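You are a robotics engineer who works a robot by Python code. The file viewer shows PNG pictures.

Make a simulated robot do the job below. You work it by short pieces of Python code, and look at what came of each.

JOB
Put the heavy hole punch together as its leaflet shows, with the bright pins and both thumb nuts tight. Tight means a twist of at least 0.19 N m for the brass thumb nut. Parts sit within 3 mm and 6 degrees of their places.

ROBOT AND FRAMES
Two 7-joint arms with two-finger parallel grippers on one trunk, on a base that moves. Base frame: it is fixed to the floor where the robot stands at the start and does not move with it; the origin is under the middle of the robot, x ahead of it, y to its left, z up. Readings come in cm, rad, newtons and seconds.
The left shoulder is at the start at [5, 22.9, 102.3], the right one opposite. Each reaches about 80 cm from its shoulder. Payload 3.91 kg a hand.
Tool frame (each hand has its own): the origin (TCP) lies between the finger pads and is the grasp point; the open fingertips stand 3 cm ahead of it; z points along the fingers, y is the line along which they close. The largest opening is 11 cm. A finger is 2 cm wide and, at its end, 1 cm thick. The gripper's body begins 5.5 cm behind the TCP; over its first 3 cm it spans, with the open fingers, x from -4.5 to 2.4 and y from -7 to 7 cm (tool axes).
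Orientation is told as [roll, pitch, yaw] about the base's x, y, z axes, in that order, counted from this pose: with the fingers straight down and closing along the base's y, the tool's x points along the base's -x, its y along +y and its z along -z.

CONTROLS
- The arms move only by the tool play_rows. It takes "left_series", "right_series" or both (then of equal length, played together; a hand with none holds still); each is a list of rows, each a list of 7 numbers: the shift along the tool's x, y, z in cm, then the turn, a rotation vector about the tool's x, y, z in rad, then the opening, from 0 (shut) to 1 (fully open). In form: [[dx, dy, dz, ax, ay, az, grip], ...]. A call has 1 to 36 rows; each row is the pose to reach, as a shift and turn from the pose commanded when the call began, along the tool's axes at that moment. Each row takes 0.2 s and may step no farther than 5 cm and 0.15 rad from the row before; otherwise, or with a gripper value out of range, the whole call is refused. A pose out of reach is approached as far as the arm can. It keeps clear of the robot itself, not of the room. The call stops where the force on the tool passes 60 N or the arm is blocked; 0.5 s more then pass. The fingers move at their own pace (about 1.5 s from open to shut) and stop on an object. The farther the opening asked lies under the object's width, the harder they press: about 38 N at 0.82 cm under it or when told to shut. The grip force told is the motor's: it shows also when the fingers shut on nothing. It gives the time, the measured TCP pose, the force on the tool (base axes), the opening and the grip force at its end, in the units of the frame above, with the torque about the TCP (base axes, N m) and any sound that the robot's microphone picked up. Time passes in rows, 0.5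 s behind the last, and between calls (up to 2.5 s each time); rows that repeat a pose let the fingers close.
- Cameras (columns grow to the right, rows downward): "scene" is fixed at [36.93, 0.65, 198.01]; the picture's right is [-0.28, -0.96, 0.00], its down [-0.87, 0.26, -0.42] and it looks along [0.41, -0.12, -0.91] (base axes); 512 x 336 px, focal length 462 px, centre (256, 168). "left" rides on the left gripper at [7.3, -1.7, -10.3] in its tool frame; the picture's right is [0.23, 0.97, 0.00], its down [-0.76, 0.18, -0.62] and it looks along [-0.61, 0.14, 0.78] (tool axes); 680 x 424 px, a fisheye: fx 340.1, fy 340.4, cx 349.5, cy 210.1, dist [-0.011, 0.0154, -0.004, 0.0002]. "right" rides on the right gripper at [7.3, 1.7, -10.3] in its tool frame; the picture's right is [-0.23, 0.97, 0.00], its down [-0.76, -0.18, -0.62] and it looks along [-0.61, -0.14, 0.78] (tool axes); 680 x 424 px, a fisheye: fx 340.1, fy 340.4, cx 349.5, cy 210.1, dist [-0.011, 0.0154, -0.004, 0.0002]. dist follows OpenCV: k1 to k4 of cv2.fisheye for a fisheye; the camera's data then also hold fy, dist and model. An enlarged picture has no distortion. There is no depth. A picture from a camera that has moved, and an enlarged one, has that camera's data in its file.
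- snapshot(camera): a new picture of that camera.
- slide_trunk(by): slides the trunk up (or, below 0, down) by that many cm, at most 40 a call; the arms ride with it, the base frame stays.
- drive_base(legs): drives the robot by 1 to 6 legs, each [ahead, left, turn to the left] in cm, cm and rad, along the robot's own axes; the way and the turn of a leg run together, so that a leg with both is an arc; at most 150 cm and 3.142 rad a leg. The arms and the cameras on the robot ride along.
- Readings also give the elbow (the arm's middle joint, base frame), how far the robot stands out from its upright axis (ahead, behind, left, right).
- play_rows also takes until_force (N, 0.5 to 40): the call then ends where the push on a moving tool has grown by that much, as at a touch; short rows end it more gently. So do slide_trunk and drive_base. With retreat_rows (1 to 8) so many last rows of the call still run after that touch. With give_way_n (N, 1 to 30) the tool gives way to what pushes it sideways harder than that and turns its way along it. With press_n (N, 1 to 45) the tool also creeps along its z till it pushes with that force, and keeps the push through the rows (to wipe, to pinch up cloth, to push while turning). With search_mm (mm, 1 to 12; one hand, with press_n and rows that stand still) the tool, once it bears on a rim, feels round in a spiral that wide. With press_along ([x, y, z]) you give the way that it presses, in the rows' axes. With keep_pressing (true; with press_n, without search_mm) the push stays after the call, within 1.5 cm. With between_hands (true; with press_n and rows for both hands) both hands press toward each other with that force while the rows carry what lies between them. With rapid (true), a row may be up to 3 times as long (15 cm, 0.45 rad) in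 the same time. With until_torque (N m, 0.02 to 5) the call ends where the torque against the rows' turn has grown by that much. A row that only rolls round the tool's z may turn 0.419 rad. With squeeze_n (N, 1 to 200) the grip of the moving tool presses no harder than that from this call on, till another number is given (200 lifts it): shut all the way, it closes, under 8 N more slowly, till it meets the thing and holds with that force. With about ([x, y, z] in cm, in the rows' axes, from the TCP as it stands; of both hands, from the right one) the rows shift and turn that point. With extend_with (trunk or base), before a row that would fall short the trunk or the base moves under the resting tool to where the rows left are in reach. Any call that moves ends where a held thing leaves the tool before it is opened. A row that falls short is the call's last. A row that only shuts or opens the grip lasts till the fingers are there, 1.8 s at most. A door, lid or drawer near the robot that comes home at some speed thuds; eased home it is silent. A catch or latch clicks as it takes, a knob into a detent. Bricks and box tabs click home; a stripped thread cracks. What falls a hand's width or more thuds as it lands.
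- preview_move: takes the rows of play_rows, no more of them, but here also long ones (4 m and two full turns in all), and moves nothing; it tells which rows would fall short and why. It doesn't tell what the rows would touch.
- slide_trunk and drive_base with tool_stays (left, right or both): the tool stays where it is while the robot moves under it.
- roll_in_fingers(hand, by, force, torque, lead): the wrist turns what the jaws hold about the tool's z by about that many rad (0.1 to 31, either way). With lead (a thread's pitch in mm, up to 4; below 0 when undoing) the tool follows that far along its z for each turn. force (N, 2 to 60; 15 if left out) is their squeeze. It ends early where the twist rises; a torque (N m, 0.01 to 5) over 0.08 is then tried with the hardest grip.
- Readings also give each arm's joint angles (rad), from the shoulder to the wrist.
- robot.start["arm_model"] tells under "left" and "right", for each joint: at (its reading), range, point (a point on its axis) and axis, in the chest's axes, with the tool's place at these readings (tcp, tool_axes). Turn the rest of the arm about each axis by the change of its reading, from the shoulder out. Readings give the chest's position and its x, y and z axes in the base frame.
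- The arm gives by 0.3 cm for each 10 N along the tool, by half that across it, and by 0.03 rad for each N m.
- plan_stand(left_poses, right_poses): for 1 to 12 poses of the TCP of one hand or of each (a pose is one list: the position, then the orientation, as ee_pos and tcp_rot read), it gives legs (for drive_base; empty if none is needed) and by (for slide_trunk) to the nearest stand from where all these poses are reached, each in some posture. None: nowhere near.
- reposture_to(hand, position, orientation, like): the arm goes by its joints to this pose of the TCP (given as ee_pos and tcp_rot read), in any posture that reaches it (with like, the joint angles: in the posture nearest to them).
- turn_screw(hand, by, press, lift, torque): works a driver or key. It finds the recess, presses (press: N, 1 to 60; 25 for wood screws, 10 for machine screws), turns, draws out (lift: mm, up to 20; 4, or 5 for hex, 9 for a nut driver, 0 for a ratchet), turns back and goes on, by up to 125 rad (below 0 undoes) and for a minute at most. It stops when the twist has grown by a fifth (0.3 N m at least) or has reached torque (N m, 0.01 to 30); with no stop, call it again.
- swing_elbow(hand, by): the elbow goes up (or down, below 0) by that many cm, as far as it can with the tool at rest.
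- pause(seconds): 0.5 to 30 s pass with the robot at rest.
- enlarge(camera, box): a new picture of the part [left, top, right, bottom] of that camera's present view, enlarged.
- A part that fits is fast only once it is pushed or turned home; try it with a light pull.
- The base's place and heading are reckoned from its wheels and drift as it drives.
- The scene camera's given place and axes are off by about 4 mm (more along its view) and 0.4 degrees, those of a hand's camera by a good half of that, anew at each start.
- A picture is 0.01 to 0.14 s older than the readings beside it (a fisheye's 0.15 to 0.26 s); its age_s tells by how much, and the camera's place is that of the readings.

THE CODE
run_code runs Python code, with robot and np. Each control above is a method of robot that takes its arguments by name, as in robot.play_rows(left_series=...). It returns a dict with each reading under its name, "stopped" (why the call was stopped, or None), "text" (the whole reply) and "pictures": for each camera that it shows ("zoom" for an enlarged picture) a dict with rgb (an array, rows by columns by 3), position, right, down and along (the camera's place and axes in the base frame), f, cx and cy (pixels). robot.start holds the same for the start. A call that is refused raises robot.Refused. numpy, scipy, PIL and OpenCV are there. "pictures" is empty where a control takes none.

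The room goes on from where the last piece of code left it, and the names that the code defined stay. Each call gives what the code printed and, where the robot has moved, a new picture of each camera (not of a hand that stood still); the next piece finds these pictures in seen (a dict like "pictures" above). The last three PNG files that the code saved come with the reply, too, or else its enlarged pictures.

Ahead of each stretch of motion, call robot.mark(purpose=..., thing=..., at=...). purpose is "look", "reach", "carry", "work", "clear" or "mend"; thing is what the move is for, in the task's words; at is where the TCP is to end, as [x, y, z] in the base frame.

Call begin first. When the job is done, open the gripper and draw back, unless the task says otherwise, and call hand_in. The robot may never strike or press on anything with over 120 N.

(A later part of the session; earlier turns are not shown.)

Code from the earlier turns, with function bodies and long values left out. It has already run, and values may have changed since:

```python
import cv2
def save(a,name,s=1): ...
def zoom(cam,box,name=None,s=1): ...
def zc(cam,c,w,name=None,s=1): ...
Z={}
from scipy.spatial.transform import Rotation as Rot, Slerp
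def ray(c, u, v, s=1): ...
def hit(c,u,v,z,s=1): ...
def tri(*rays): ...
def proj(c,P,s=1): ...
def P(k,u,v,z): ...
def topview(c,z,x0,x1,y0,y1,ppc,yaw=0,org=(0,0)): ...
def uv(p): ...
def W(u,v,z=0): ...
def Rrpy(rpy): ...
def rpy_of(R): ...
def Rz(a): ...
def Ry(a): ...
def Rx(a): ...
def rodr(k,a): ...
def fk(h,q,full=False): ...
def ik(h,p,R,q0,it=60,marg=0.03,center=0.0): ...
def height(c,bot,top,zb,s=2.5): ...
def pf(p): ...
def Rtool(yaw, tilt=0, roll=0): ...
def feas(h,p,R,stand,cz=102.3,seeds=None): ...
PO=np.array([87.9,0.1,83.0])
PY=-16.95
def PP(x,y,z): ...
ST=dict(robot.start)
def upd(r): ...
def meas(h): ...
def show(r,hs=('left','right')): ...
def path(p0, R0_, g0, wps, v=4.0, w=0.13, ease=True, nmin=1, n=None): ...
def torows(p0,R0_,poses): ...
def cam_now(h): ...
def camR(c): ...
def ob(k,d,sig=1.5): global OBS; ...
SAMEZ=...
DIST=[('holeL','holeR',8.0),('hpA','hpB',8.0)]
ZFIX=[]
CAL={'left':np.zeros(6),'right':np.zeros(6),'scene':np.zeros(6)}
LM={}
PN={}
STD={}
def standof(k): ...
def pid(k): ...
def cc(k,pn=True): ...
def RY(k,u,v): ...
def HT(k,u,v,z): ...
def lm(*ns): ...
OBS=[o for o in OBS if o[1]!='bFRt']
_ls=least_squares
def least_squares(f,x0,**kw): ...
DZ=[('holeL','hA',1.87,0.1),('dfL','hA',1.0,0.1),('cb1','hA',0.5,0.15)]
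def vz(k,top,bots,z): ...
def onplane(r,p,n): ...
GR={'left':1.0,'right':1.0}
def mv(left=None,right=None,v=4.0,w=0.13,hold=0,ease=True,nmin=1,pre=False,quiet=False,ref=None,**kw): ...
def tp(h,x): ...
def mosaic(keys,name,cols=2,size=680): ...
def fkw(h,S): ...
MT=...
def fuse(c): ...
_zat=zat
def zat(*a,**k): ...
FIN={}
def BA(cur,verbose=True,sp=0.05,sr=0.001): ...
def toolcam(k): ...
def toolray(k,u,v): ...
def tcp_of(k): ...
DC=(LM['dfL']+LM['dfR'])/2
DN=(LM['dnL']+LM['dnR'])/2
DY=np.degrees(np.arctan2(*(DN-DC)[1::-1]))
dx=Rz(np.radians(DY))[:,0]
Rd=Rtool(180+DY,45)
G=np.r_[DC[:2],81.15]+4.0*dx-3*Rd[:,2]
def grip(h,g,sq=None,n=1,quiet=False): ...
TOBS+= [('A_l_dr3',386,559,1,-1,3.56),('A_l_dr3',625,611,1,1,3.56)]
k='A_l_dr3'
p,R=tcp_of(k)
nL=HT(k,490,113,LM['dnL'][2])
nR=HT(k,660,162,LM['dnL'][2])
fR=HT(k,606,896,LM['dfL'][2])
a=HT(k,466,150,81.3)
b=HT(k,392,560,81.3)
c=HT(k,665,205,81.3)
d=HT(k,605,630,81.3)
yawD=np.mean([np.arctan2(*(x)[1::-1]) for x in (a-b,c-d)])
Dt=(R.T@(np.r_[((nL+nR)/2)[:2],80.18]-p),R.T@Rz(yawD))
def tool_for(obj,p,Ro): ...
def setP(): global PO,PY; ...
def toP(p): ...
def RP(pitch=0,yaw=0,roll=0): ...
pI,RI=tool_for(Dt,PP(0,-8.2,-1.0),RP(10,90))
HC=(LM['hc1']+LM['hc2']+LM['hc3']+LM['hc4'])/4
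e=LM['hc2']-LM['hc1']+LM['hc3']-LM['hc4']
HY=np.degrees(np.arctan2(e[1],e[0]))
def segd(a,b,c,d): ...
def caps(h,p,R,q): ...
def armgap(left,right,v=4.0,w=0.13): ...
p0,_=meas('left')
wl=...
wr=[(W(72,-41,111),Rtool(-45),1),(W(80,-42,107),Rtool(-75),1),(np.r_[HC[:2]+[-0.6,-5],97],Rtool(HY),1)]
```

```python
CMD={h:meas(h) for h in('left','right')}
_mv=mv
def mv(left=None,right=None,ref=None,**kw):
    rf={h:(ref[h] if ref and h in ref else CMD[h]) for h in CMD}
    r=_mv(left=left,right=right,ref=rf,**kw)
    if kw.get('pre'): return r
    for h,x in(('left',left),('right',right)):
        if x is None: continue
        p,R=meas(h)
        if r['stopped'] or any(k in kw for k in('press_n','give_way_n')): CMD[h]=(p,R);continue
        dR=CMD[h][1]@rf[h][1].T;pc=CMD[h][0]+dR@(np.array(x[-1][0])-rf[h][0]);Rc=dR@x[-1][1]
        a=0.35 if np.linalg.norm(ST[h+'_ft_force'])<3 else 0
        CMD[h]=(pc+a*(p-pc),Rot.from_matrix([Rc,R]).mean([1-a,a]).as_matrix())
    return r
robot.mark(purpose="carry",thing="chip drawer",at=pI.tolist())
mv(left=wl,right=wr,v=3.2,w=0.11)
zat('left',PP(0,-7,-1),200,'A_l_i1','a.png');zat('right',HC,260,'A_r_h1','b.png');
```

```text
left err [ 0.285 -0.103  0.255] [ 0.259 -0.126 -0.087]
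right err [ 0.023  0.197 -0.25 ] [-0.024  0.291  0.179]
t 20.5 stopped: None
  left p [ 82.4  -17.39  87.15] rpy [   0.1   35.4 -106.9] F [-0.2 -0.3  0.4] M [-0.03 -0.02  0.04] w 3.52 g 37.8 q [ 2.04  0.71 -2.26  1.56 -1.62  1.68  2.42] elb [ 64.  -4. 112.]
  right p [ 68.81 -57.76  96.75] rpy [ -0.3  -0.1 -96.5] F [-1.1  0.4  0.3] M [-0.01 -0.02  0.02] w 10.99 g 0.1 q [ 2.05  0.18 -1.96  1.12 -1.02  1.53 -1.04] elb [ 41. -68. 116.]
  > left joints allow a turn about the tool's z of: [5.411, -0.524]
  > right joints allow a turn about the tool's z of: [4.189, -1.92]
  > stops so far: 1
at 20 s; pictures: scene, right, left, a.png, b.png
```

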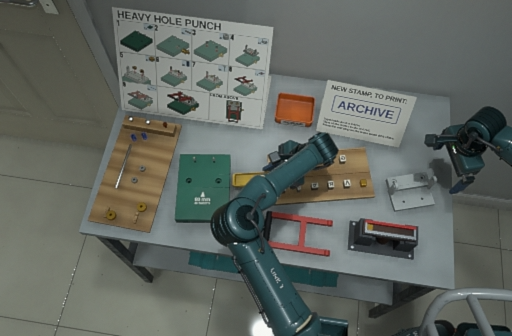

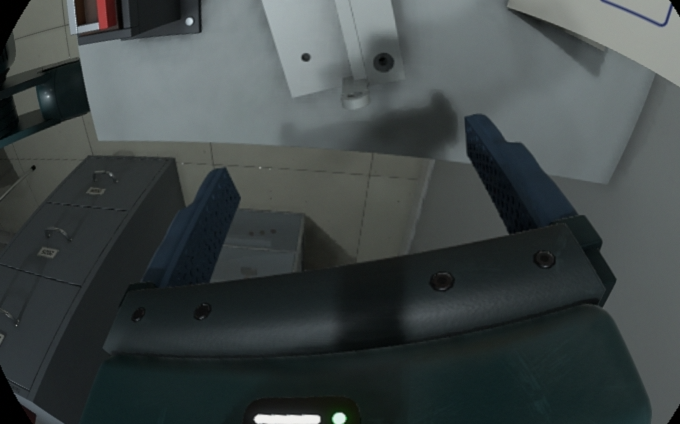

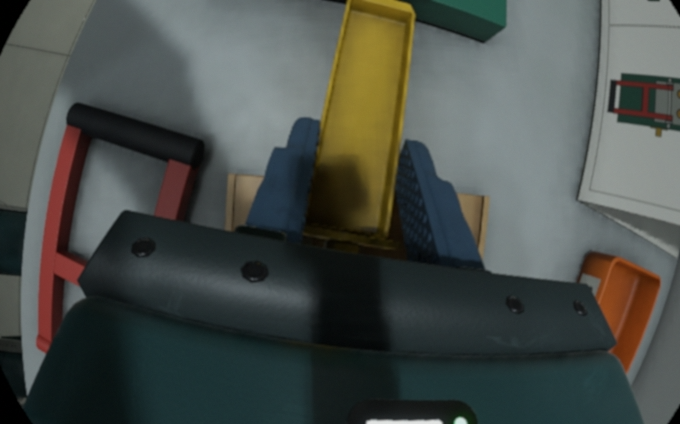

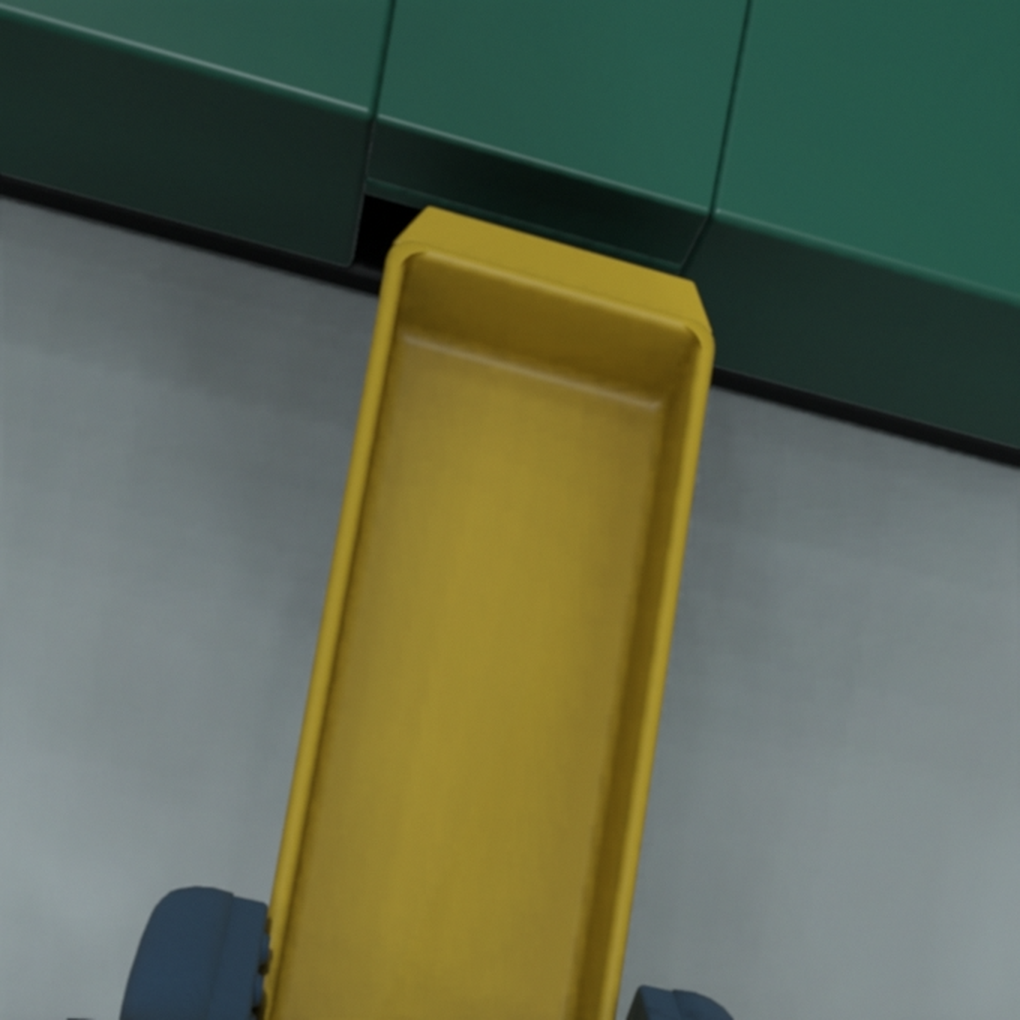

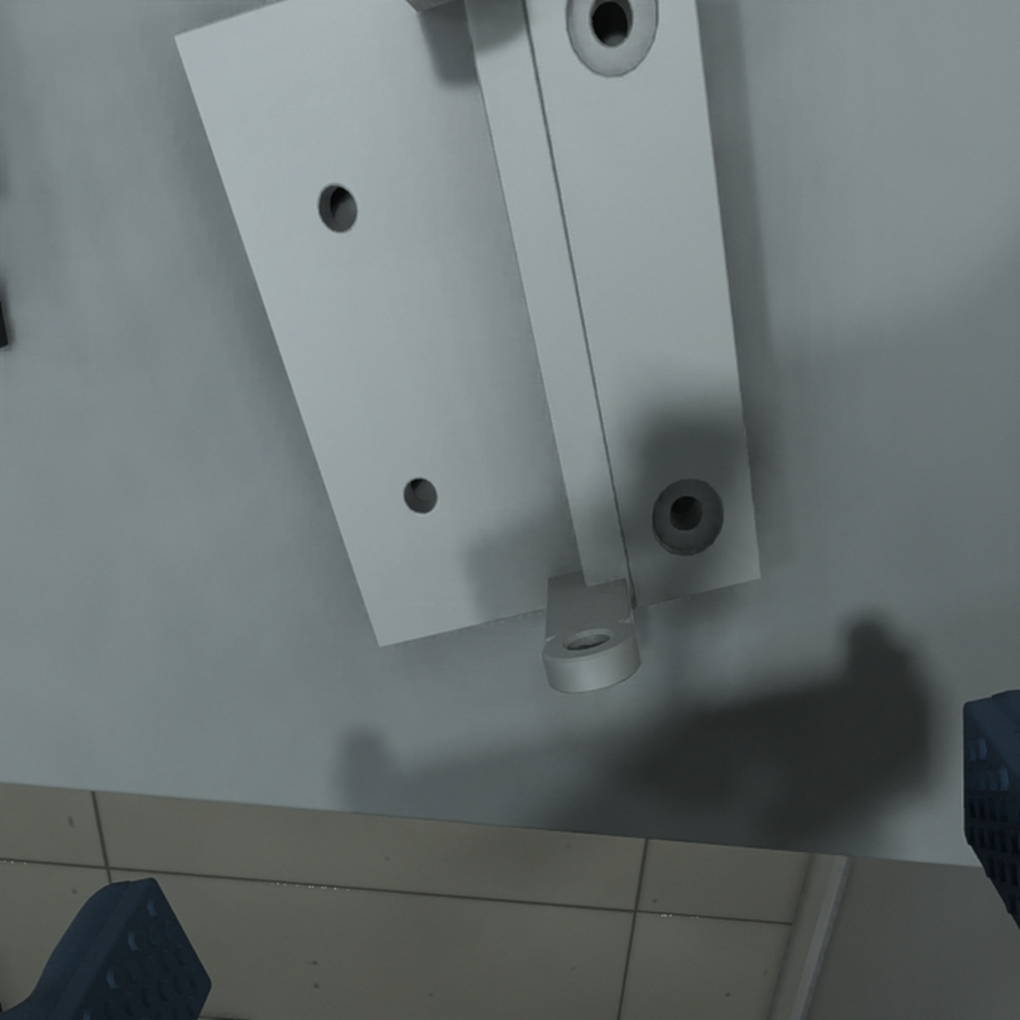

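```python
ob('A_l_i1',{'sF':(373,113,2.5),'sB':(711,211,2.5),'sFb':(353,266,3),'sFc':(363,193,3)})
ob('A_l_slot',{'sF':(547,282),'sB':(414,591),'sFb':(461,236),'sFc':(505,260),'holeR':(699,463)},2)
ob('baseB',{'sF':(1011,635),'sB':(1016,439)},2)
ob('A_r_h1',{'hA':(338,208),'hB':(420.5,496),'hpB':(688,517),'hc1':(175,37),'hc2':(381,646),'hc3':(761,578)})
BA('A');lm('holeL','holeR','sF','sB','sFb','sFc','hA','hpB');setP()
for n in('sF','sB','sFb','sFc'): print(n,toP(LM[n]))
for q3,q1 in[((490,113),(429,206)),((660,162),(693,282))]:
    print(np.degrees(toolray('A_l_dr3',*q3)[1]-toolray('A_l_i1',*q1)[1]))
k='A_l_dr3';p,R=tcp_of(k)
nL=HT(k,490,113,LM['dnL'][2]);nR=HT(k,660,162,LM['dnL'][2]);print(np.linalg.norm(nL-nR),np.linalg.norm(LM['dnL']-LM['dnR']),LM['dnL'][2],LM['dfL'][2])
p,R=tcp_of('A_l_i1');print(p-meas('left')[0],'nose',toP(p+R@Dt[0]),np.degrees(Rot.from_matrix(RP(0,90).T@R@Dt[1]).as_rotvec()))
print('mat bottom',toP(onplane(RY('A_l_i1',200,248),PP(0,-7,0),RP()[:,1])),toP(onplane(RY('A_l_i1',900,436),PP(0,-7,0),RP()[:,1])))
```

```text
left [-0.328  0.245  0.42 ] [-0.136 -0.201  0.03 ] sd [0.02 0.05 0.09] [0.11 0.08 0.07]
right [ 0.152 -0.03  -0.185] [-0.112  0.136  0.094] sd [0.04 0.06 0.08] [0.11 0.12 0.1 ]
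scene [-0.043  0.03   0.053] [-0.458  0.297 -0.287] sd [0.26 0.28 0.19] [0.13 0.13 0.21]
stands {'A': array([0., 0., 0.]), '0': array([ 0.227, -0.493,  0.002])} pad [0.982 0.096 2.877] cost 63.8 dof 144 2
  holeL [88.558  4.135 83.156] ± [0.078 0.097 0.128]
  holeR [86.245 -3.524 83.155] ± [0.071 0.092 0.13 ]
  sF [83.585 -5.812 83.141] ± [0.063 0.087 0.139]
  sB [87.267 -6.895 83.119] ± [0.075 0.088 0.147]
  sFb [83.687 -5.669 80.336] ± [0.089 0.15  0.274]
  sFc [83.652 -5.717 81.75 ] ± [0.083 0.137 0.239]
  hA [ 67.184 -50.005  81.288] ± [0.041 0.043 0.117]
  hpB [ 71.951 -57.18   82.768] ± [0.045 0.052 0.131]
PO [87.402  0.305 83.155] PY -16.729282403622832
sF [-1.894 -6.957 -0.015]
sB [ 1.943 -6.934 -0.036]
sFb [-1.838 -6.791 -2.819]
sFc [-1.857 -6.846 -1.405]
[ 0.007  0.078 -0.002]
[ 0.005  0.159 -0.028]
3.0029577698327508 2.9682415007087446 81.15181823532228 82.1208001746512
[0.031 0.045 0.013] nose [ 0.398 -8.016 -0.739] [-0.077  9.703 -0.04 ]
mat bottom [-3.76  -7.    -2.975] [ 5.682 -7.    -2.866]
at 20 s; pictures: none, as the robot has not moved
```

```python
for q in[(353,266),(363,193)]: print(toP(onplane(RY('A_l_i1',*q),PP(0,-6.97,0),RP()[:,1])))
k='A_l_dr3';p,R=tcp_of(k)
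Dt=(R.T@(np.r_[((nL+nR)/2)[:2],80.22]-p),R.T@Rz(yawD))
def dw(y,z,pit,x=0): return tool_for(Dt,PP(x,y,z),RP(0,90)@Ry(np.radians(pit)))+(0,)
def dstate():
    p,R=meas('left');print('nose',toP(p+R@Dt[0]),np.degrees(Rot.from_matrix(RP(0,90).T@R@Dt[1]).as_rotvec()))
robot.mark(purpose="carry",thing="chip drawer",at=dw(0.3,-2.53,0.3)[0].tolist())
mv(left=[dw(-7.5,-1.7,9),dw(-7.3,-2.53,6.5)],v=0.7,ref={'left':tcp_of('A_l_i1')});dstate()
zat('left',PP(0,-7,-1),200,'A_l_i2','a.png',1.2);
```

```text
[-1.845 -6.97  -2.557]
[-1.864 -6.97  -1.238]
left err [-0.023  0.043 -0.083] [-0.158 -0.101 -0.026]
t 21.8 stopped: None
  left p [ 82.19 -16.71  84.66] rpy [   0.2   38.5 -106.8] F [-0.1  0.  -0.8] M [0.   0.01 0.02] w 3.52 g 37.9 q [ 1.99  0.7  -2.29  1.57 -1.67  1.66  2.46] elb [ 64.  -4. 111.]
  > left joints allow a turn about the tool's z of: [5.411, -0.524]
  > stops so far: 1
nose [-0.019 -7.275 -2.635] [-0.14   6.622 -0.034]
at 22 s; pictures: scene, left, a.png
```

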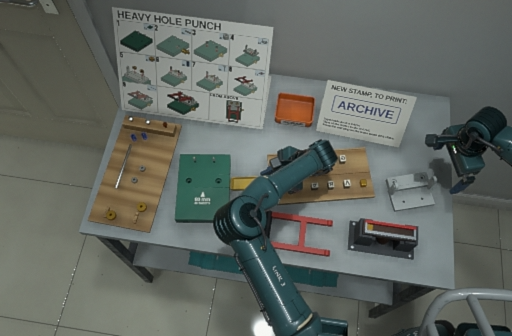

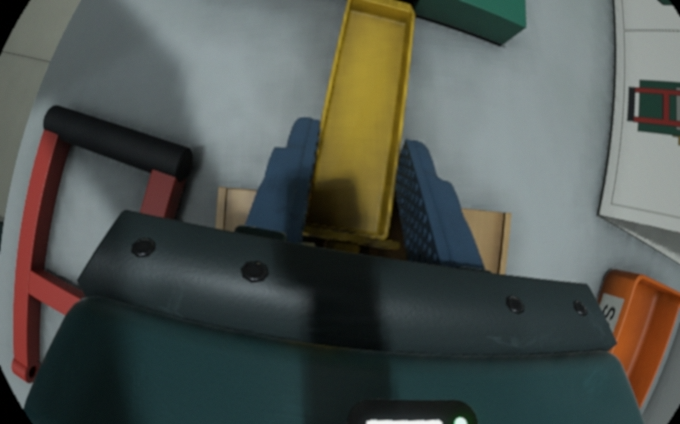

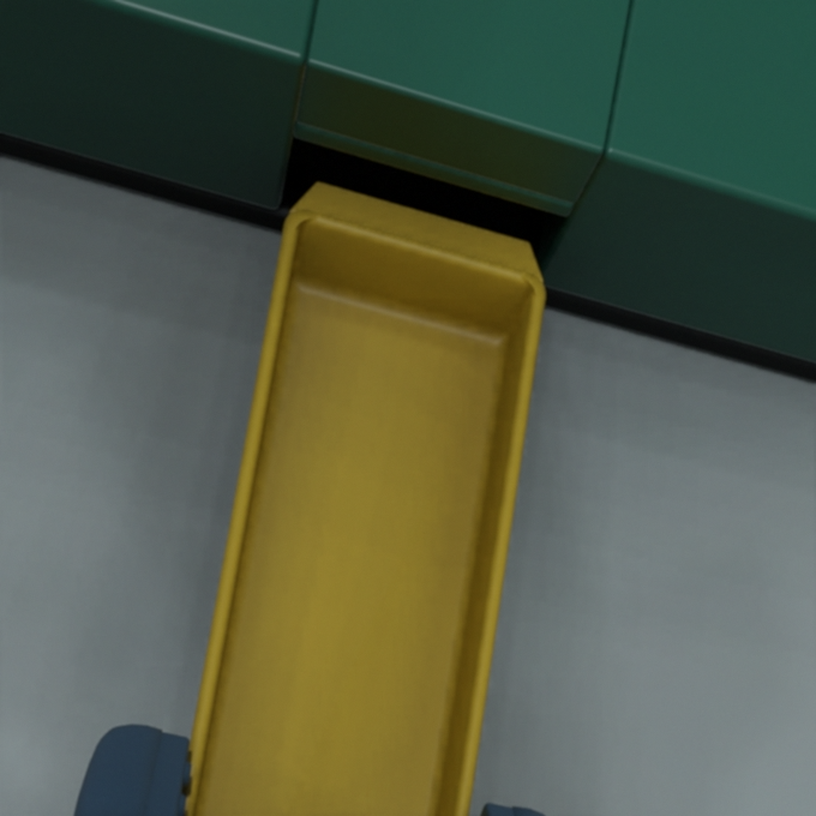

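```python
robot.mark(purpose="work",thing="chip drawer",at=dw(0.3,-2.5,0.3)[0].tolist())
mv(left=[dw(-6.3,-2.55,4.6),dw(-4.8,-2.55,3.2),dw(-3.0,-2.54,1.7),dw(0.3,-2.5,0.3)],v=0.5,until_force=7);dstate()
```

```text
left err [-1.8   -6.519  0.808] [-4.206  1.399 -0.261]
t 23.1 stopped: stopped in row 4 (left hand): the force on the tool changed by as much as was asked; the commanded pose now lies on the row's line, as far along as the tool got
  left p [ 82.49 -16.36  84.42] rpy [  -0.2   40.4 -107.3] F [-0.6 -2.5 -0.6] M [-0.11  0.05 -0.03] w 3.52 g 37.9 q [ 1.95  0.71 -2.25  1.56 -1.72  1.71  2.45] elb [ 65.  -4. 110.]
  > left joints allow a turn about the tool's z of: [5.411, -0.524]
  > stops so far: 1
  > stopped in row 4 (left hand): the force on the tool changed by as much as was asked; the commanded pose now lies on the row's line, as far along as the tool got
nose [ 0.194 -6.723 -2.526] [ 0.13   4.731 -0.261]
at 23 s; pictures: scene, left
```

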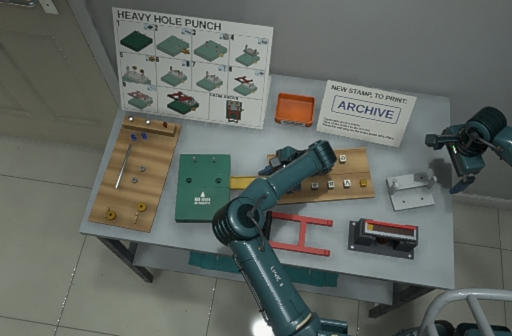

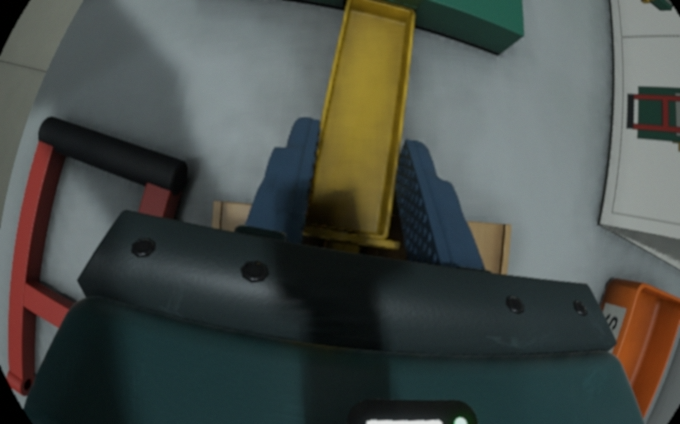

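```python
zat('left',PP(0,-7,-1),200,'A_l_i3');mosaic(['A_l_i3'],'a.png',1,1020)
zat('scene',PP(0,-12,-1),85,'0_s1','b.png',2)
print(ST['left_ft_force'],ST['left_wrist_torque'])
```

```text
[-0.6, -2.5, -0.6] [-0.11, 0.05, -0.03]
at 23 s; pictures: a.png, b.png
```

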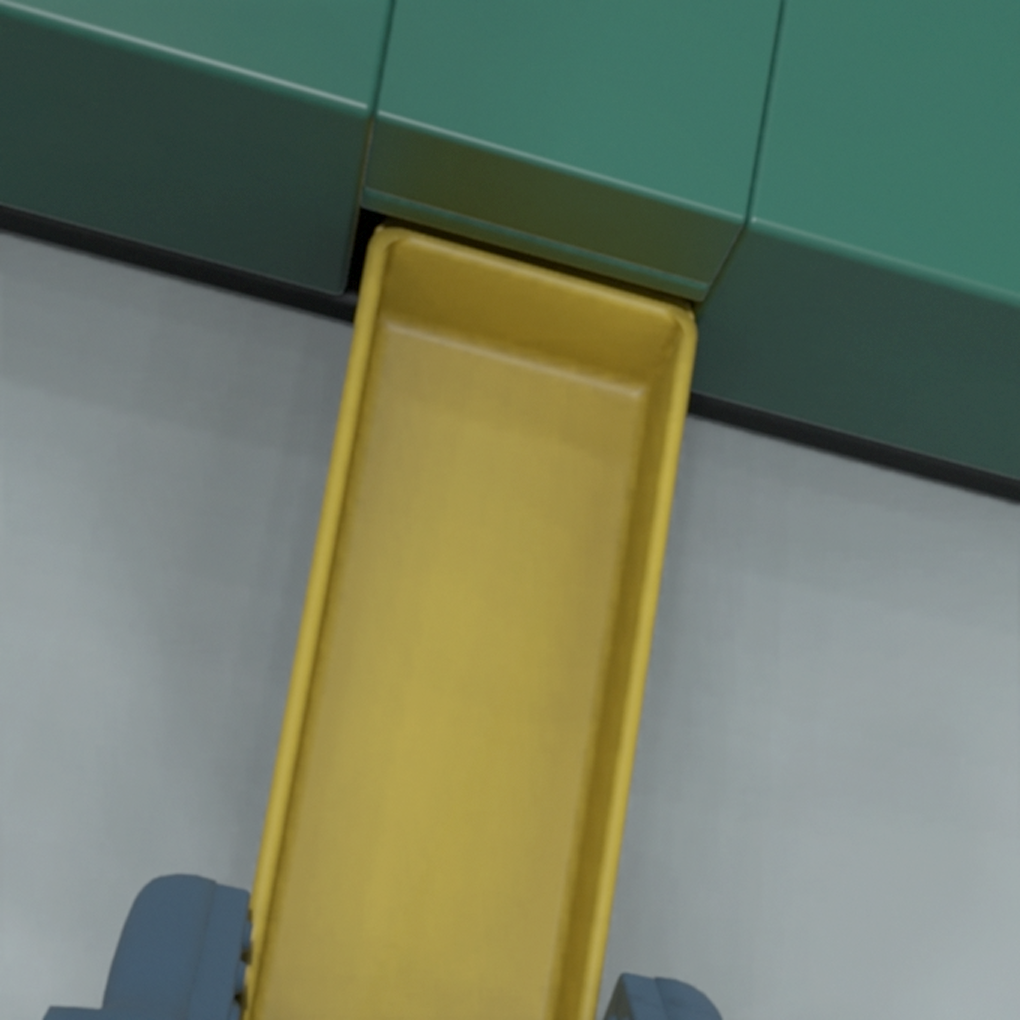

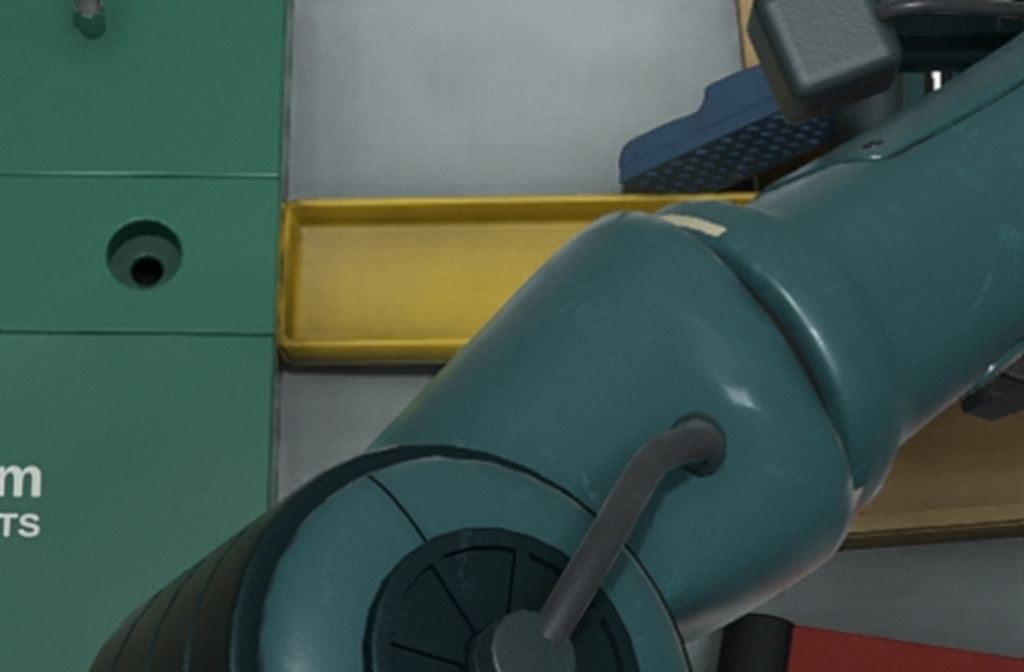

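```python
def pnp(k,d,sig=2.0,sp=0.07,sr=0.0012):
    c=Z[k];Rc=camR(c);X=np.array([LM[n] if isinstance(n,str) else n for n in d]);m=np.array([v[:2] for v in d.values()],float)
    def res(x):
        e=CAL[c['cam']]+x;Q=((X-c['position'])@Rc-e[:3])@Rot.from_rotvec(e[3:]).as_matrix()
        return np.r_[((np.stack([c['cx']+c['f']*Q[:,0]/Q[:,2],c['cy']+c['f']*Q[:,1]/Q[:,2]],1)*c['s']-m)/sig).ravel(),x/([sp]*3+[sr]*3)]
    s=_ls(res,np.zeros(6));PN[pid(k)]=s.x;print('pnp',k,s.x[:3],(s.fun[:-6]*sig).round(1))
pnp('A_l_i3',{'sF':(373,110),'sB':(748,219)});pnp('A_l_i2',{'sF':(304,58),'sB':(605,150)})
for k in('A_l_i2','A_l_i3'):
    p,R=tcp_of(k);print('nose',toP(p+R@Dt[0]))
for q in[(371,238),(696,322),(360,208),(703,303),(345,294)]: print(toP(onplane(RY('A_l_i3',*q),PP(0,-7.35 if q[0] in(371,696) else -6.97,0),RP()[:,1])))
print(np.degrees(toolray('A_l_i1',390,258)[1]-toolray('A_l_i3',371,242)[1]),np.degrees(toolray('A_l_i1',661,404)[1]-toolray('A_l_i3',643,391)[1]))
```

```text
pnp A_l_i3 [ 0.013 -0.124 -0.08 ] [ 0.3  0.5 -0.2 -1.6]
pnp A_l_i2 [ 0.069 -0.077 -0.065] [ 0.4  0.3  0.2 -1.1]
nose [ 0.103 -7.229 -2.55 ]
nose [ 0.168 -6.581 -2.379]
[-1.696 -7.35  -1.104]
[ 1.844 -7.35  -1.033]
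[-1.86  -6.97  -1.231]
[ 1.937 -6.97  -1.232]
[-1.862 -6.97  -2.526]
[-0.088  0.048 -0.005] [-0.016 -0.017  0.002]
at 23 s; pictures: none, as the robot has not moved
```

```python
mv(left=[dw(-6.6,-2.55,4.4,0.0),dw(-4.8,-2.56,3.0),dw(-3.0,-2.55,1.6),dw(0.2,-2.52,0.3)],v=0.45,until_force=9,give_way_n=2,ref={'left':tcp_of('A_l_i3')});dstate()
```

```text
left err [-0.692 -2.713  0.338] [-1.182  0.51  -0.219]
t 26.2 stopped: stopped in row 13 (left hand): the force on the tool changed by as much as was asked; the commanded pose now lies on the row's line, as far along as the tool got
  left p [ 83.57 -12.65  83.93] rpy [  -0.2   43.5 -107.3] F [ 1.3  2.6 -0.9] M [ 0.08  0.   -0.05] w 3.52 g 38.1 q [ 1.95  0.77 -2.29  1.57 -1.8   1.7   2.41] elb [ 64.  -2. 110.]
  > left joints allow a turn about the tool's z of: [5.411, -0.524]
  > stops so far: 1
  > stopped in row 13 (left hand): the force on the tool changed by as much as was asked; the commanded pose now lies on the row's line, as far along as the tool got
nose [ 0.152 -2.666 -2.425] [ 0.149  1.579 -0.218]
at 26 s; pictures: scene, left
```

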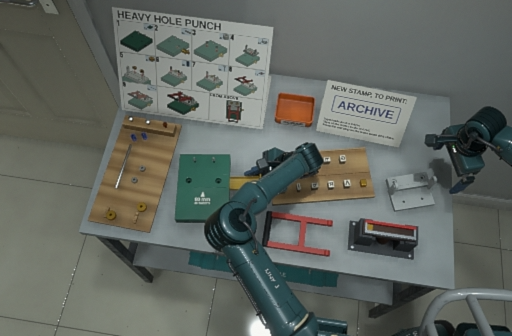

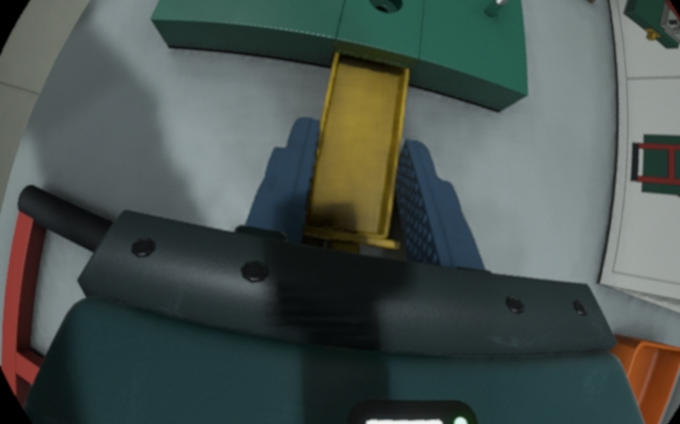

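```python
zat('left',PP(0,-8,-1),300,'A_l_i4');mosaic(['A_l_i4'],'a.png',1,1020)
def mark_pts(k,pts,name,gamma=0.75):
    c=cc(k);s=c['s'];im=cv2.resize(c['rgb'],None,fx=s,fy=s,interpolation=cv2.INTER_CUBIC);im=np.clip(255*(im/255.)**gamma,0,255).astype(np.uint8)
    for q in proj(c,pts,s): cv2.circle(im,(int(round((q[0]-.5)*8)),int(round((q[1]-.5)*8))),12,(255,0,0),-1,cv2.LINE_AA,3)
    save(im,name)
mark_pts('A_l_i4',[LM[n] for n in('sF','sB','holeR','bBR','stR')],'a.png')
z=zoom('scene',[162,145,247,201]);
def shift(a,b,box):
    x0,y0,x1,y1=[int(v) for v in box];A=cv2.cvtColor(a,cv2.COLOR_RGB2GRAY).astype(np.float32);B=cv2.cvtColor(b,cv2.COLOR_RGB2GRAY).astype(np.float32);m=14
    r=cv2.matchTemplate(B[y0-m:y1+m,x0-m:x1+m],A[y0:y1,x0:x1],cv2.TM_CCOEFF_NORMED);j,i=np.unravel_index(r.argmax(),r.shape)
    f=lambda l,c,rr:0.5*(l-rr)/(l-2*c+rr)
    try: return np.array([i-m+f(*r[j,i-1:i+2]),j-m+f(*r[j-1:j+2,i]),r.max()])
    except Exception: return np.array([i-m,j-m,r.max()])
print(shift(Z['baseB']['rgb'],z['rgb'],[135,185,190,240]),shift(Z['baseB']['rgb'],z['rgb'],[390,35,430,75]))
```

```text
[-0.418 -0.12   0.99 ] [-0.484 -0.23   0.989]
at 26 s; pictures: a.png
```

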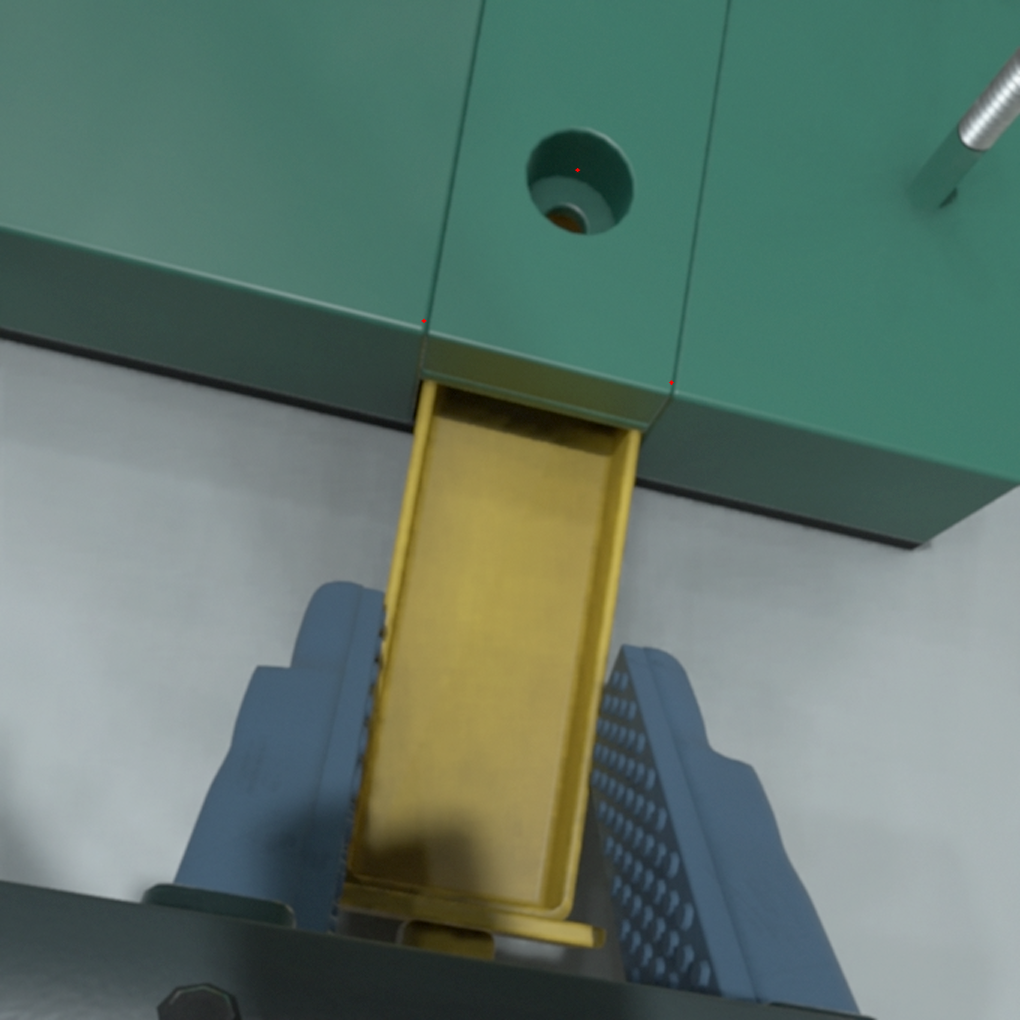

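```python
ob('A_l_i4',{'holeR':(580,182),'sF':(426,332),'sB':(672,393)},2)
ob('A_l_i3',{'sF':(373,110),'sB':(748,219)},2.5);ob('A_l_i2',{'sF':(304,58),'sB':(605,150)},2.5)
BA('A');setP()
p,R=tcp_of('A_l_i4');print('nose',toP(p+R@Dt[0]),p-meas('left')[0])
mv(left=[dw(-2.2,-2.55,0.4),dw(0.2,-2.55,0.1)],v=0.45,until_force=9,give_way_n=2,ref={'left':(p,R)});dstate()
```

```text
left [-0.322  0.199  0.488] [-0.145 -0.216  0.009] sd [0.02 0.05 0.08] [0.1  0.08 0.07]
right [ 0.156 -0.075 -0.122] [-0.134  0.123  0.089] sd [0.04 0.05 0.07] [0.11 0.12 0.1 ]
scene [-0.083  0.075  0.15 ] [-0.441  0.32  -0.298] sd [0.25 0.28 0.18] [0.13 0.13 0.21]
stands {'A': array([0., 0., 0.]), '0': array([ 0.266, -0.494,  0.001])} pad [0.981 0.091 2.936] cost 73.0 dof 158 2
PO [87.411  0.285 83.019] PY -16.708180363768186
nose [ 0.106 -2.696 -2.242] [-0.04  -0.034  0.058]
left err [-0.072 -0.111  0.373] [-0.205  0.079 -0.073]
t 28.3 stopped: None
  left p [ 84.2  -10.08  83.76] rpy [  -0.1   44.8 -107. ] F [-0.9 -1.4 -1.1] M [0.   0.03 0.01] w 3.52 g 37.7 q [ 1.96  0.82 -2.31  1.56 -1.85  1.69  2.38] elb [ 64.  -1. 109.]
  > left joints allow a turn about the tool's z of: [5.411, -0.698]
  > stops so far: 1
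nose [-0.024  0.061 -2.218] [ 0.017  0.319 -0.073]
at 28 s; pictures: scene, left
```

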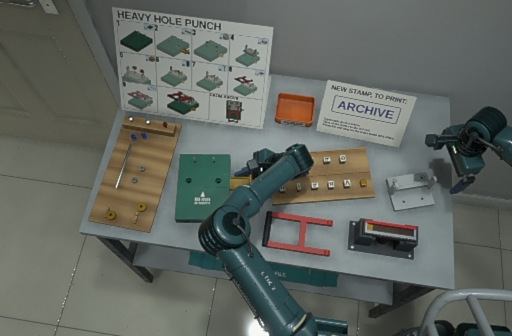

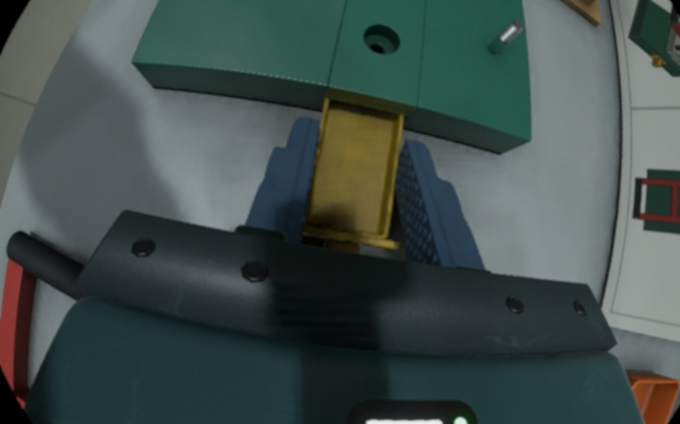

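```python
eyP=RP()[:,1];exP=RP()[:,0]
p,R=meas('left')
robot.mark(purpose="work",thing="chip drawer",at=(p+0.7*eyP).tolist())
grip('left',0.48,quiet=True)
mv(left=[(p-5.6*eyP,R,0.48)],v=2.0,quiet=True)
print(ST['left_width'],ST['left_ft_force'])
grip('left',0.22,quiet=True);print(ST['left_width'],ST['left_gripper_force'])
if ST['left_width']<2.8:
    mv(left=[(p+1.2*eyP,R,0.22)],v=0.5,until_force=5);dstate()
    zat('left',PP(0,-7,-1),220,'A_l_i5');mosaic(['A_l_i5'],'a.png',1,1020)
```

```text
5.26 [0.7, -0.1, -0.2]
2.42 0.1
left err [-0.145 -0.479  0.03 ] [0. 0. 0.]
t 34.3 stopped: stopped in row 14 (left hand): the force on the tool changed by as much as was asked; the commanded pose now lies on the row's line, as far along as the tool got
  left p [84.4  -9.41 83.79] rpy [  -0.1   44.8 -107. ] F [ 0. -1.  1.] M [ 0.   -0.01  0.02] w 2.42 g 0.0 q [ 1.92  0.86 -2.25  1.56 -1.89  1.72  2.35] elb [ 64.   0. 108.]
  > left joints allow a turn about the tool's z of: [5.236, -0.698]
  > stops so far: 1
  > stopped in row 14 (left hand): the force on the tool changed by as much as was asked; the commanded pose now lies on the row's line, as far along as the tool got
nose [-0.025  0.761 -2.188] [ 0.017  0.319 -0.073]
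at 34 s; pictures: scene, left, a.png
```

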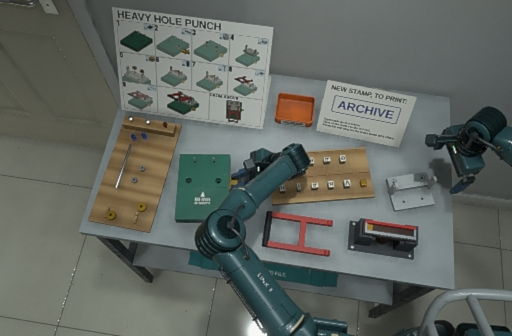

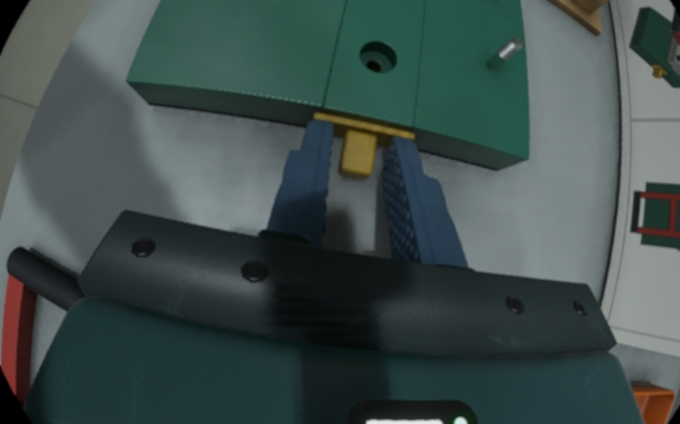

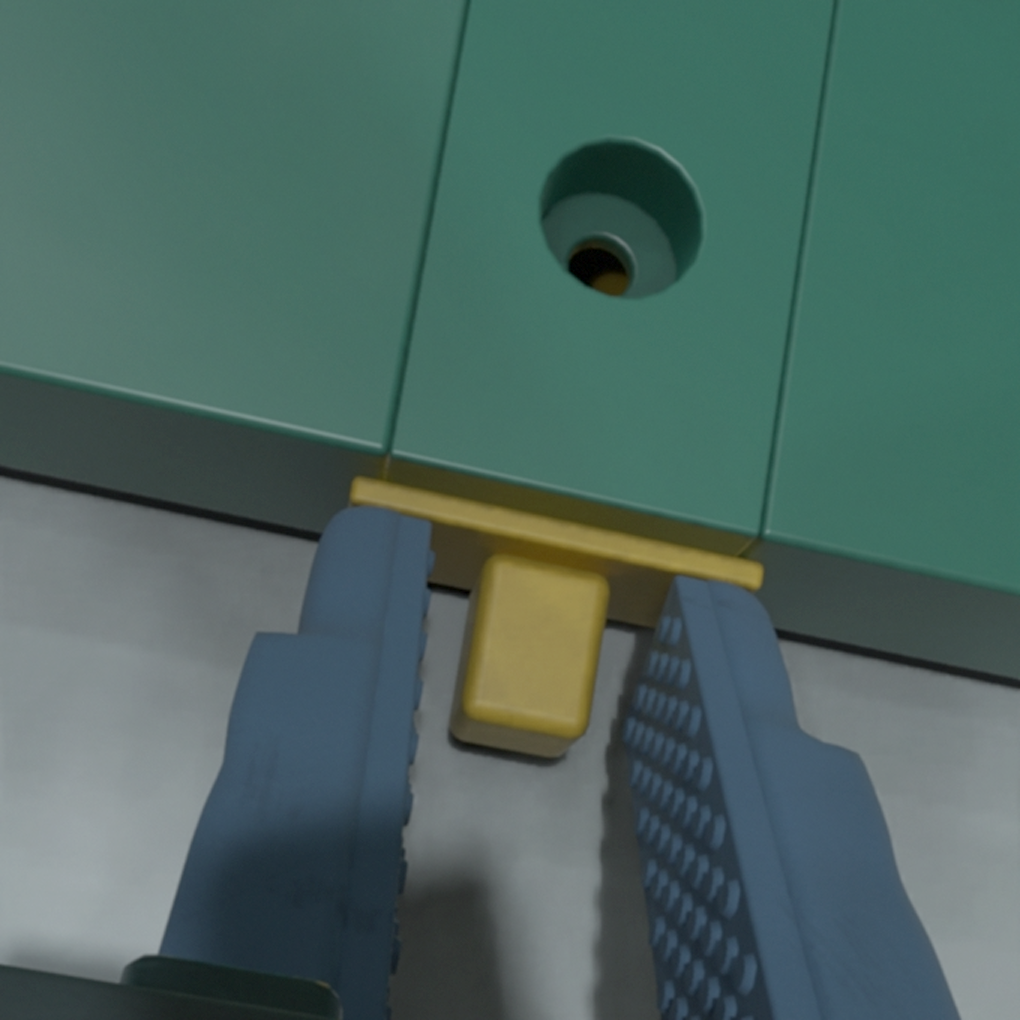

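```python
ob('A_l_i5',{'holeR':(622,218),'sF':(389,452),'sB':(763,535)},2)
TOBS+=[('A_l_i5',432,522,1,-1,2.42),('A_l_i5',676,574,1,1,2.42)]
BA('A');setP()
for q in[(353,477),(763,565)]: print(toP(onplane(RY('A_l_i5',*q),PP(0,-7.0,0),eyP)))
z=zoom('scene',[162,145,247,201]);print(shift(Z['baseB']['rgb'],z['rgb'],[135,185,190,240]),shift(Z['baseB']['rgb'],z['rgb'],[390,35,430,75]))
print('pin block face',vz('head',(259,225),[(233,275)],LM['hc4'][2]),vz('A_l_head',(825,473),[(845,460),(849,457)],LM['hc4'][2]),LM['hc4'][2]-LM['hc1'][2],vz('A_l_head',(727,155),[(743,156)],LM['hc1'][2]))
print('holder',uv(HT('A_r_h1',8,345,80.5)),[uv(HT('table',1113,566,z)) for z in(88,90,92)])
HC=(LM['hc1']+LM['hc2']+LM['hc3']+LM['hc4'])/4;e=LM['hc2']-LM['hc1']+LM['hc3']-LM['hc4'];HY=np.degrees(np.arctan2(e[1],e[0]));print(HC,HY,uv(HC),LM['hA'])
lm('die1','die2')
save(Z['A_l_i5']['rgb'][:8,:8],'a.png')
```

```text
left [-0.318  0.198  0.5  ] [-0.143 -0.227  0.01 ] sd [0.02 0.05 0.07] [0.1  0.08 0.07]
right [ 0.156 -0.078 -0.112] [-0.135  0.121  0.092] sd [0.04 0.05 0.07] [0.11 0.12 0.1 ]
scene [-0.09   0.076  0.192] [-0.446  0.325 -0.296] sd [0.25 0.28 0.16] [0.13 0.13 0.21]
stands {'A': array([0., 0., 0.]), '0': array([ 0.254, -0.478,  0.001])} pad [0.982 0.087 2.939] cost 74.1 dof 168 2
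PO [87.409  0.263 83.024] PY -16.71649782452547
[-2.211 -7.    -0.687]
[ 2.181 -7.    -0.68 ]
[-0.388 -0.242  0.917] [-0.489 -0.229  0.989]
pin block face [-2.17] [-1.85, -2.26] 1.490124950118286 [-1.03]
holder [ 75.015 -19.671] [array([ 73.163, -18.331]), array([ 72.426, -17.692]), array([ 71.688, -17.052])]
[ 69.357 -52.895  81.949] -96.78852734462167 [ 85.278 -18.33 ] [ 67.192 -50.035  81.207]
  die1 [96.365 15.648 81.822] ± [0.081 0.115 0.122]
  die2 [93.526 18.379 81.822] ± [0.076 0.119 0.121]
at 34 s; pictures: a.png
```

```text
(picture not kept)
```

```python
p,R=meas('left')
wl=[(p-1.5*eyP+[0,0,2.5],R,0.22),(W(81,19,92),Rtool(225,30),0.27),(W(80,9,95),Rtool(150),0.3)]
Rh=Rtool(HY)
wr=[(np.r_[HC[:2],91],Rh,1),(np.r_[HC[:2],86.8],Rh,1)]
armgap(wl,wr)
if 'every row' in mv(left=wl,right=wr,pre=True):
    robot.mark(purpose="reach",thing="punch head",at=[HC[0],HC[1],83.35])
    mv(left=wl,right=wr,v=3.2)
    zat('right',HC,420,'A_r_h2');mark_pts('A_r_h2',[LM[n] for n in('hA','hB','hpA','hpB','hc1','hc2','hc3','hc4')],'a.png')
```

```text
gap [22. 19. 17. 16. 16. 15. 15. 13. 12. 11. 10.  9.  9.  9. 10. 10.] q {'left': array([ 2.06,  0.87, -1.88,  1.65, -1.25,  1.62,  0.64]), 'right': array([ 1.92,  0.1 , -2.02,  1.21, -1.09,  1.33, -0.9 ])}
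16 rows: every row is in reach
left err [0.182 0.059 0.05 ] [-0.433  0.053 -0.229]
right err [ 0.043  0.045 -0.28 ] [-0.03   0.234  0.245]
t 38.2 stopped: None
  left p [ 76.4  -25.86  95.05] rpy [  0.4   0.2 149.8] F [ 0.2 -0.5  0.5] M [-0.02 -0.02  0.04] w 3.19 g 0.2 q [ 2.06  0.87 -1.87  1.64 -1.26  1.63  0.63] elb [ 62.   1. 111.]
  right p [ 69.4  -52.85  86.52] rpy [ -0.2  -0.1 -96.5] F [-0.4 -0.7  0.3] M [-0.01  0.    0.02] w 10.99 g 0.2 q [ 1.9   0.1  -2.    1.21 -1.1   1.34 -0.9 ] elb [ 43. -67. 111.]
  > left joints allow a turn about the tool's z of: [3.665, -2.443]
  > right joints allow a turn about the tool's z of: [4.189, -2.094]
  > stops so far: 1
at 38 s; pictures: scene, right, left, a.png
```

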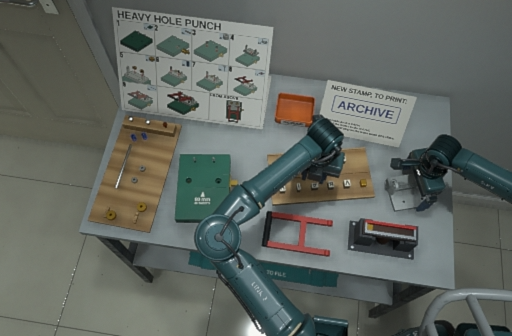

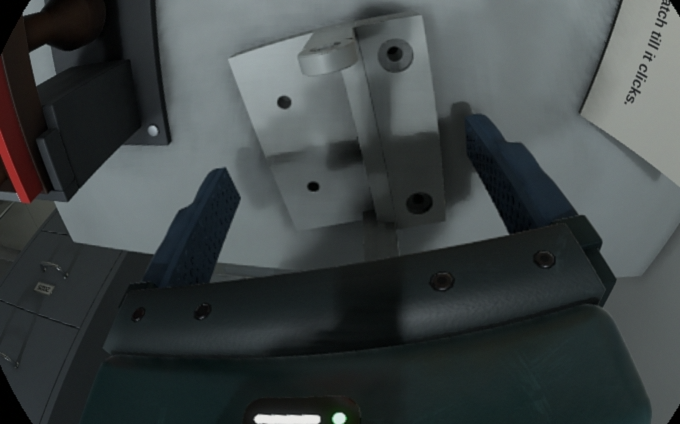

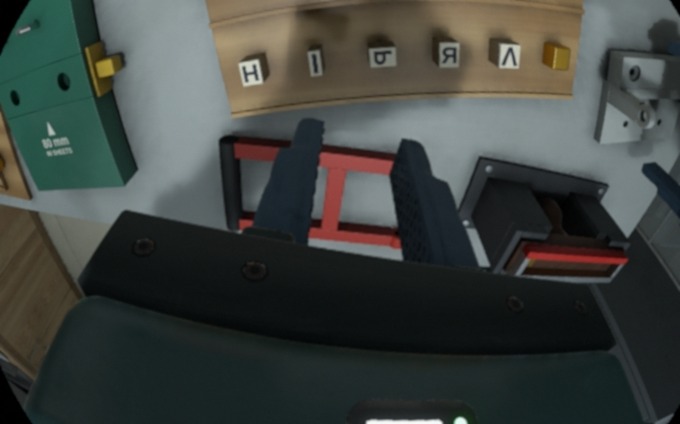

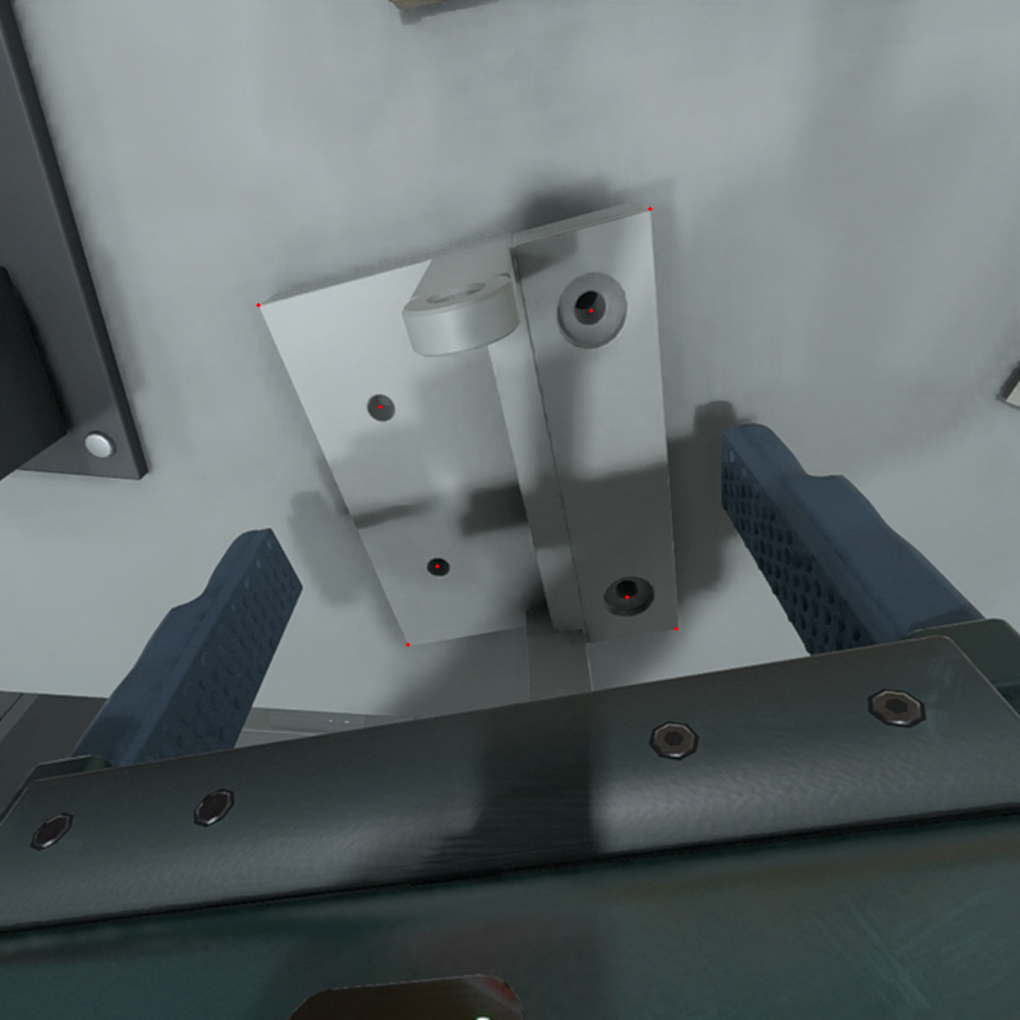

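```python
ob('A_r_h2',{'hA':(381,408),'hB':(438.5,567.5),'hpA':(592.5,311),'hpB':(629,596.5),'hc1':(259,306),'hc4':(651,210),'hc3':(678,629)},1.2)
mv(right=[(np.r_[HC[:2],83.38],Rh,1)],v=1.2,ref={'right':meas('right')})
if np.linalg.norm(ST['right_ft_force'])<4:
    grip('right',0,200)
    zat('right',HC,380,'A_r_h3');mark_pts('A_r_h3',[LM[n] for n in('hA','hB','hpA','hpB','hc1','hc2','hc3','hc4')],'a.png')
```

```text
right err [0.113 0.025 0.03 ] [-0.135 -0.157 -0.328]
t 39.3 stopped: None
  right p [ 69.47 -52.87  83.41] rpy [  0.2  -0.1 -97.1] F [-0.1 -0.7 -0.6] M [0.   0.01 0.  ] w 10.99 g 0.1 q [ 1.87  0.09 -2.06  1.22 -1.12  1.27 -0.88] elb [ 44. -67. 111.]
  > right joints allow a turn about the tool's z of: [4.014, -2.094]
  > stops so far: 1
t 40.4 stopped: None
  right p [ 69.47 -52.87  83.4 ] rpy [  0.2  -0.1 -97.1] F [-0.3 -0.9  0.7] M [ 0.   -0.09  0.03] w 9.0 g 38.1 q [ 1.87  0.09 -2.06  1.22 -1.12  1.27 -0.88] elb [ 44. -67. 111.]
  > right joints allow a turn about the tool's z of: [4.014, -2.094]
  > stops so far: 1
at 40 s; pictures: scene, right, a.png
```

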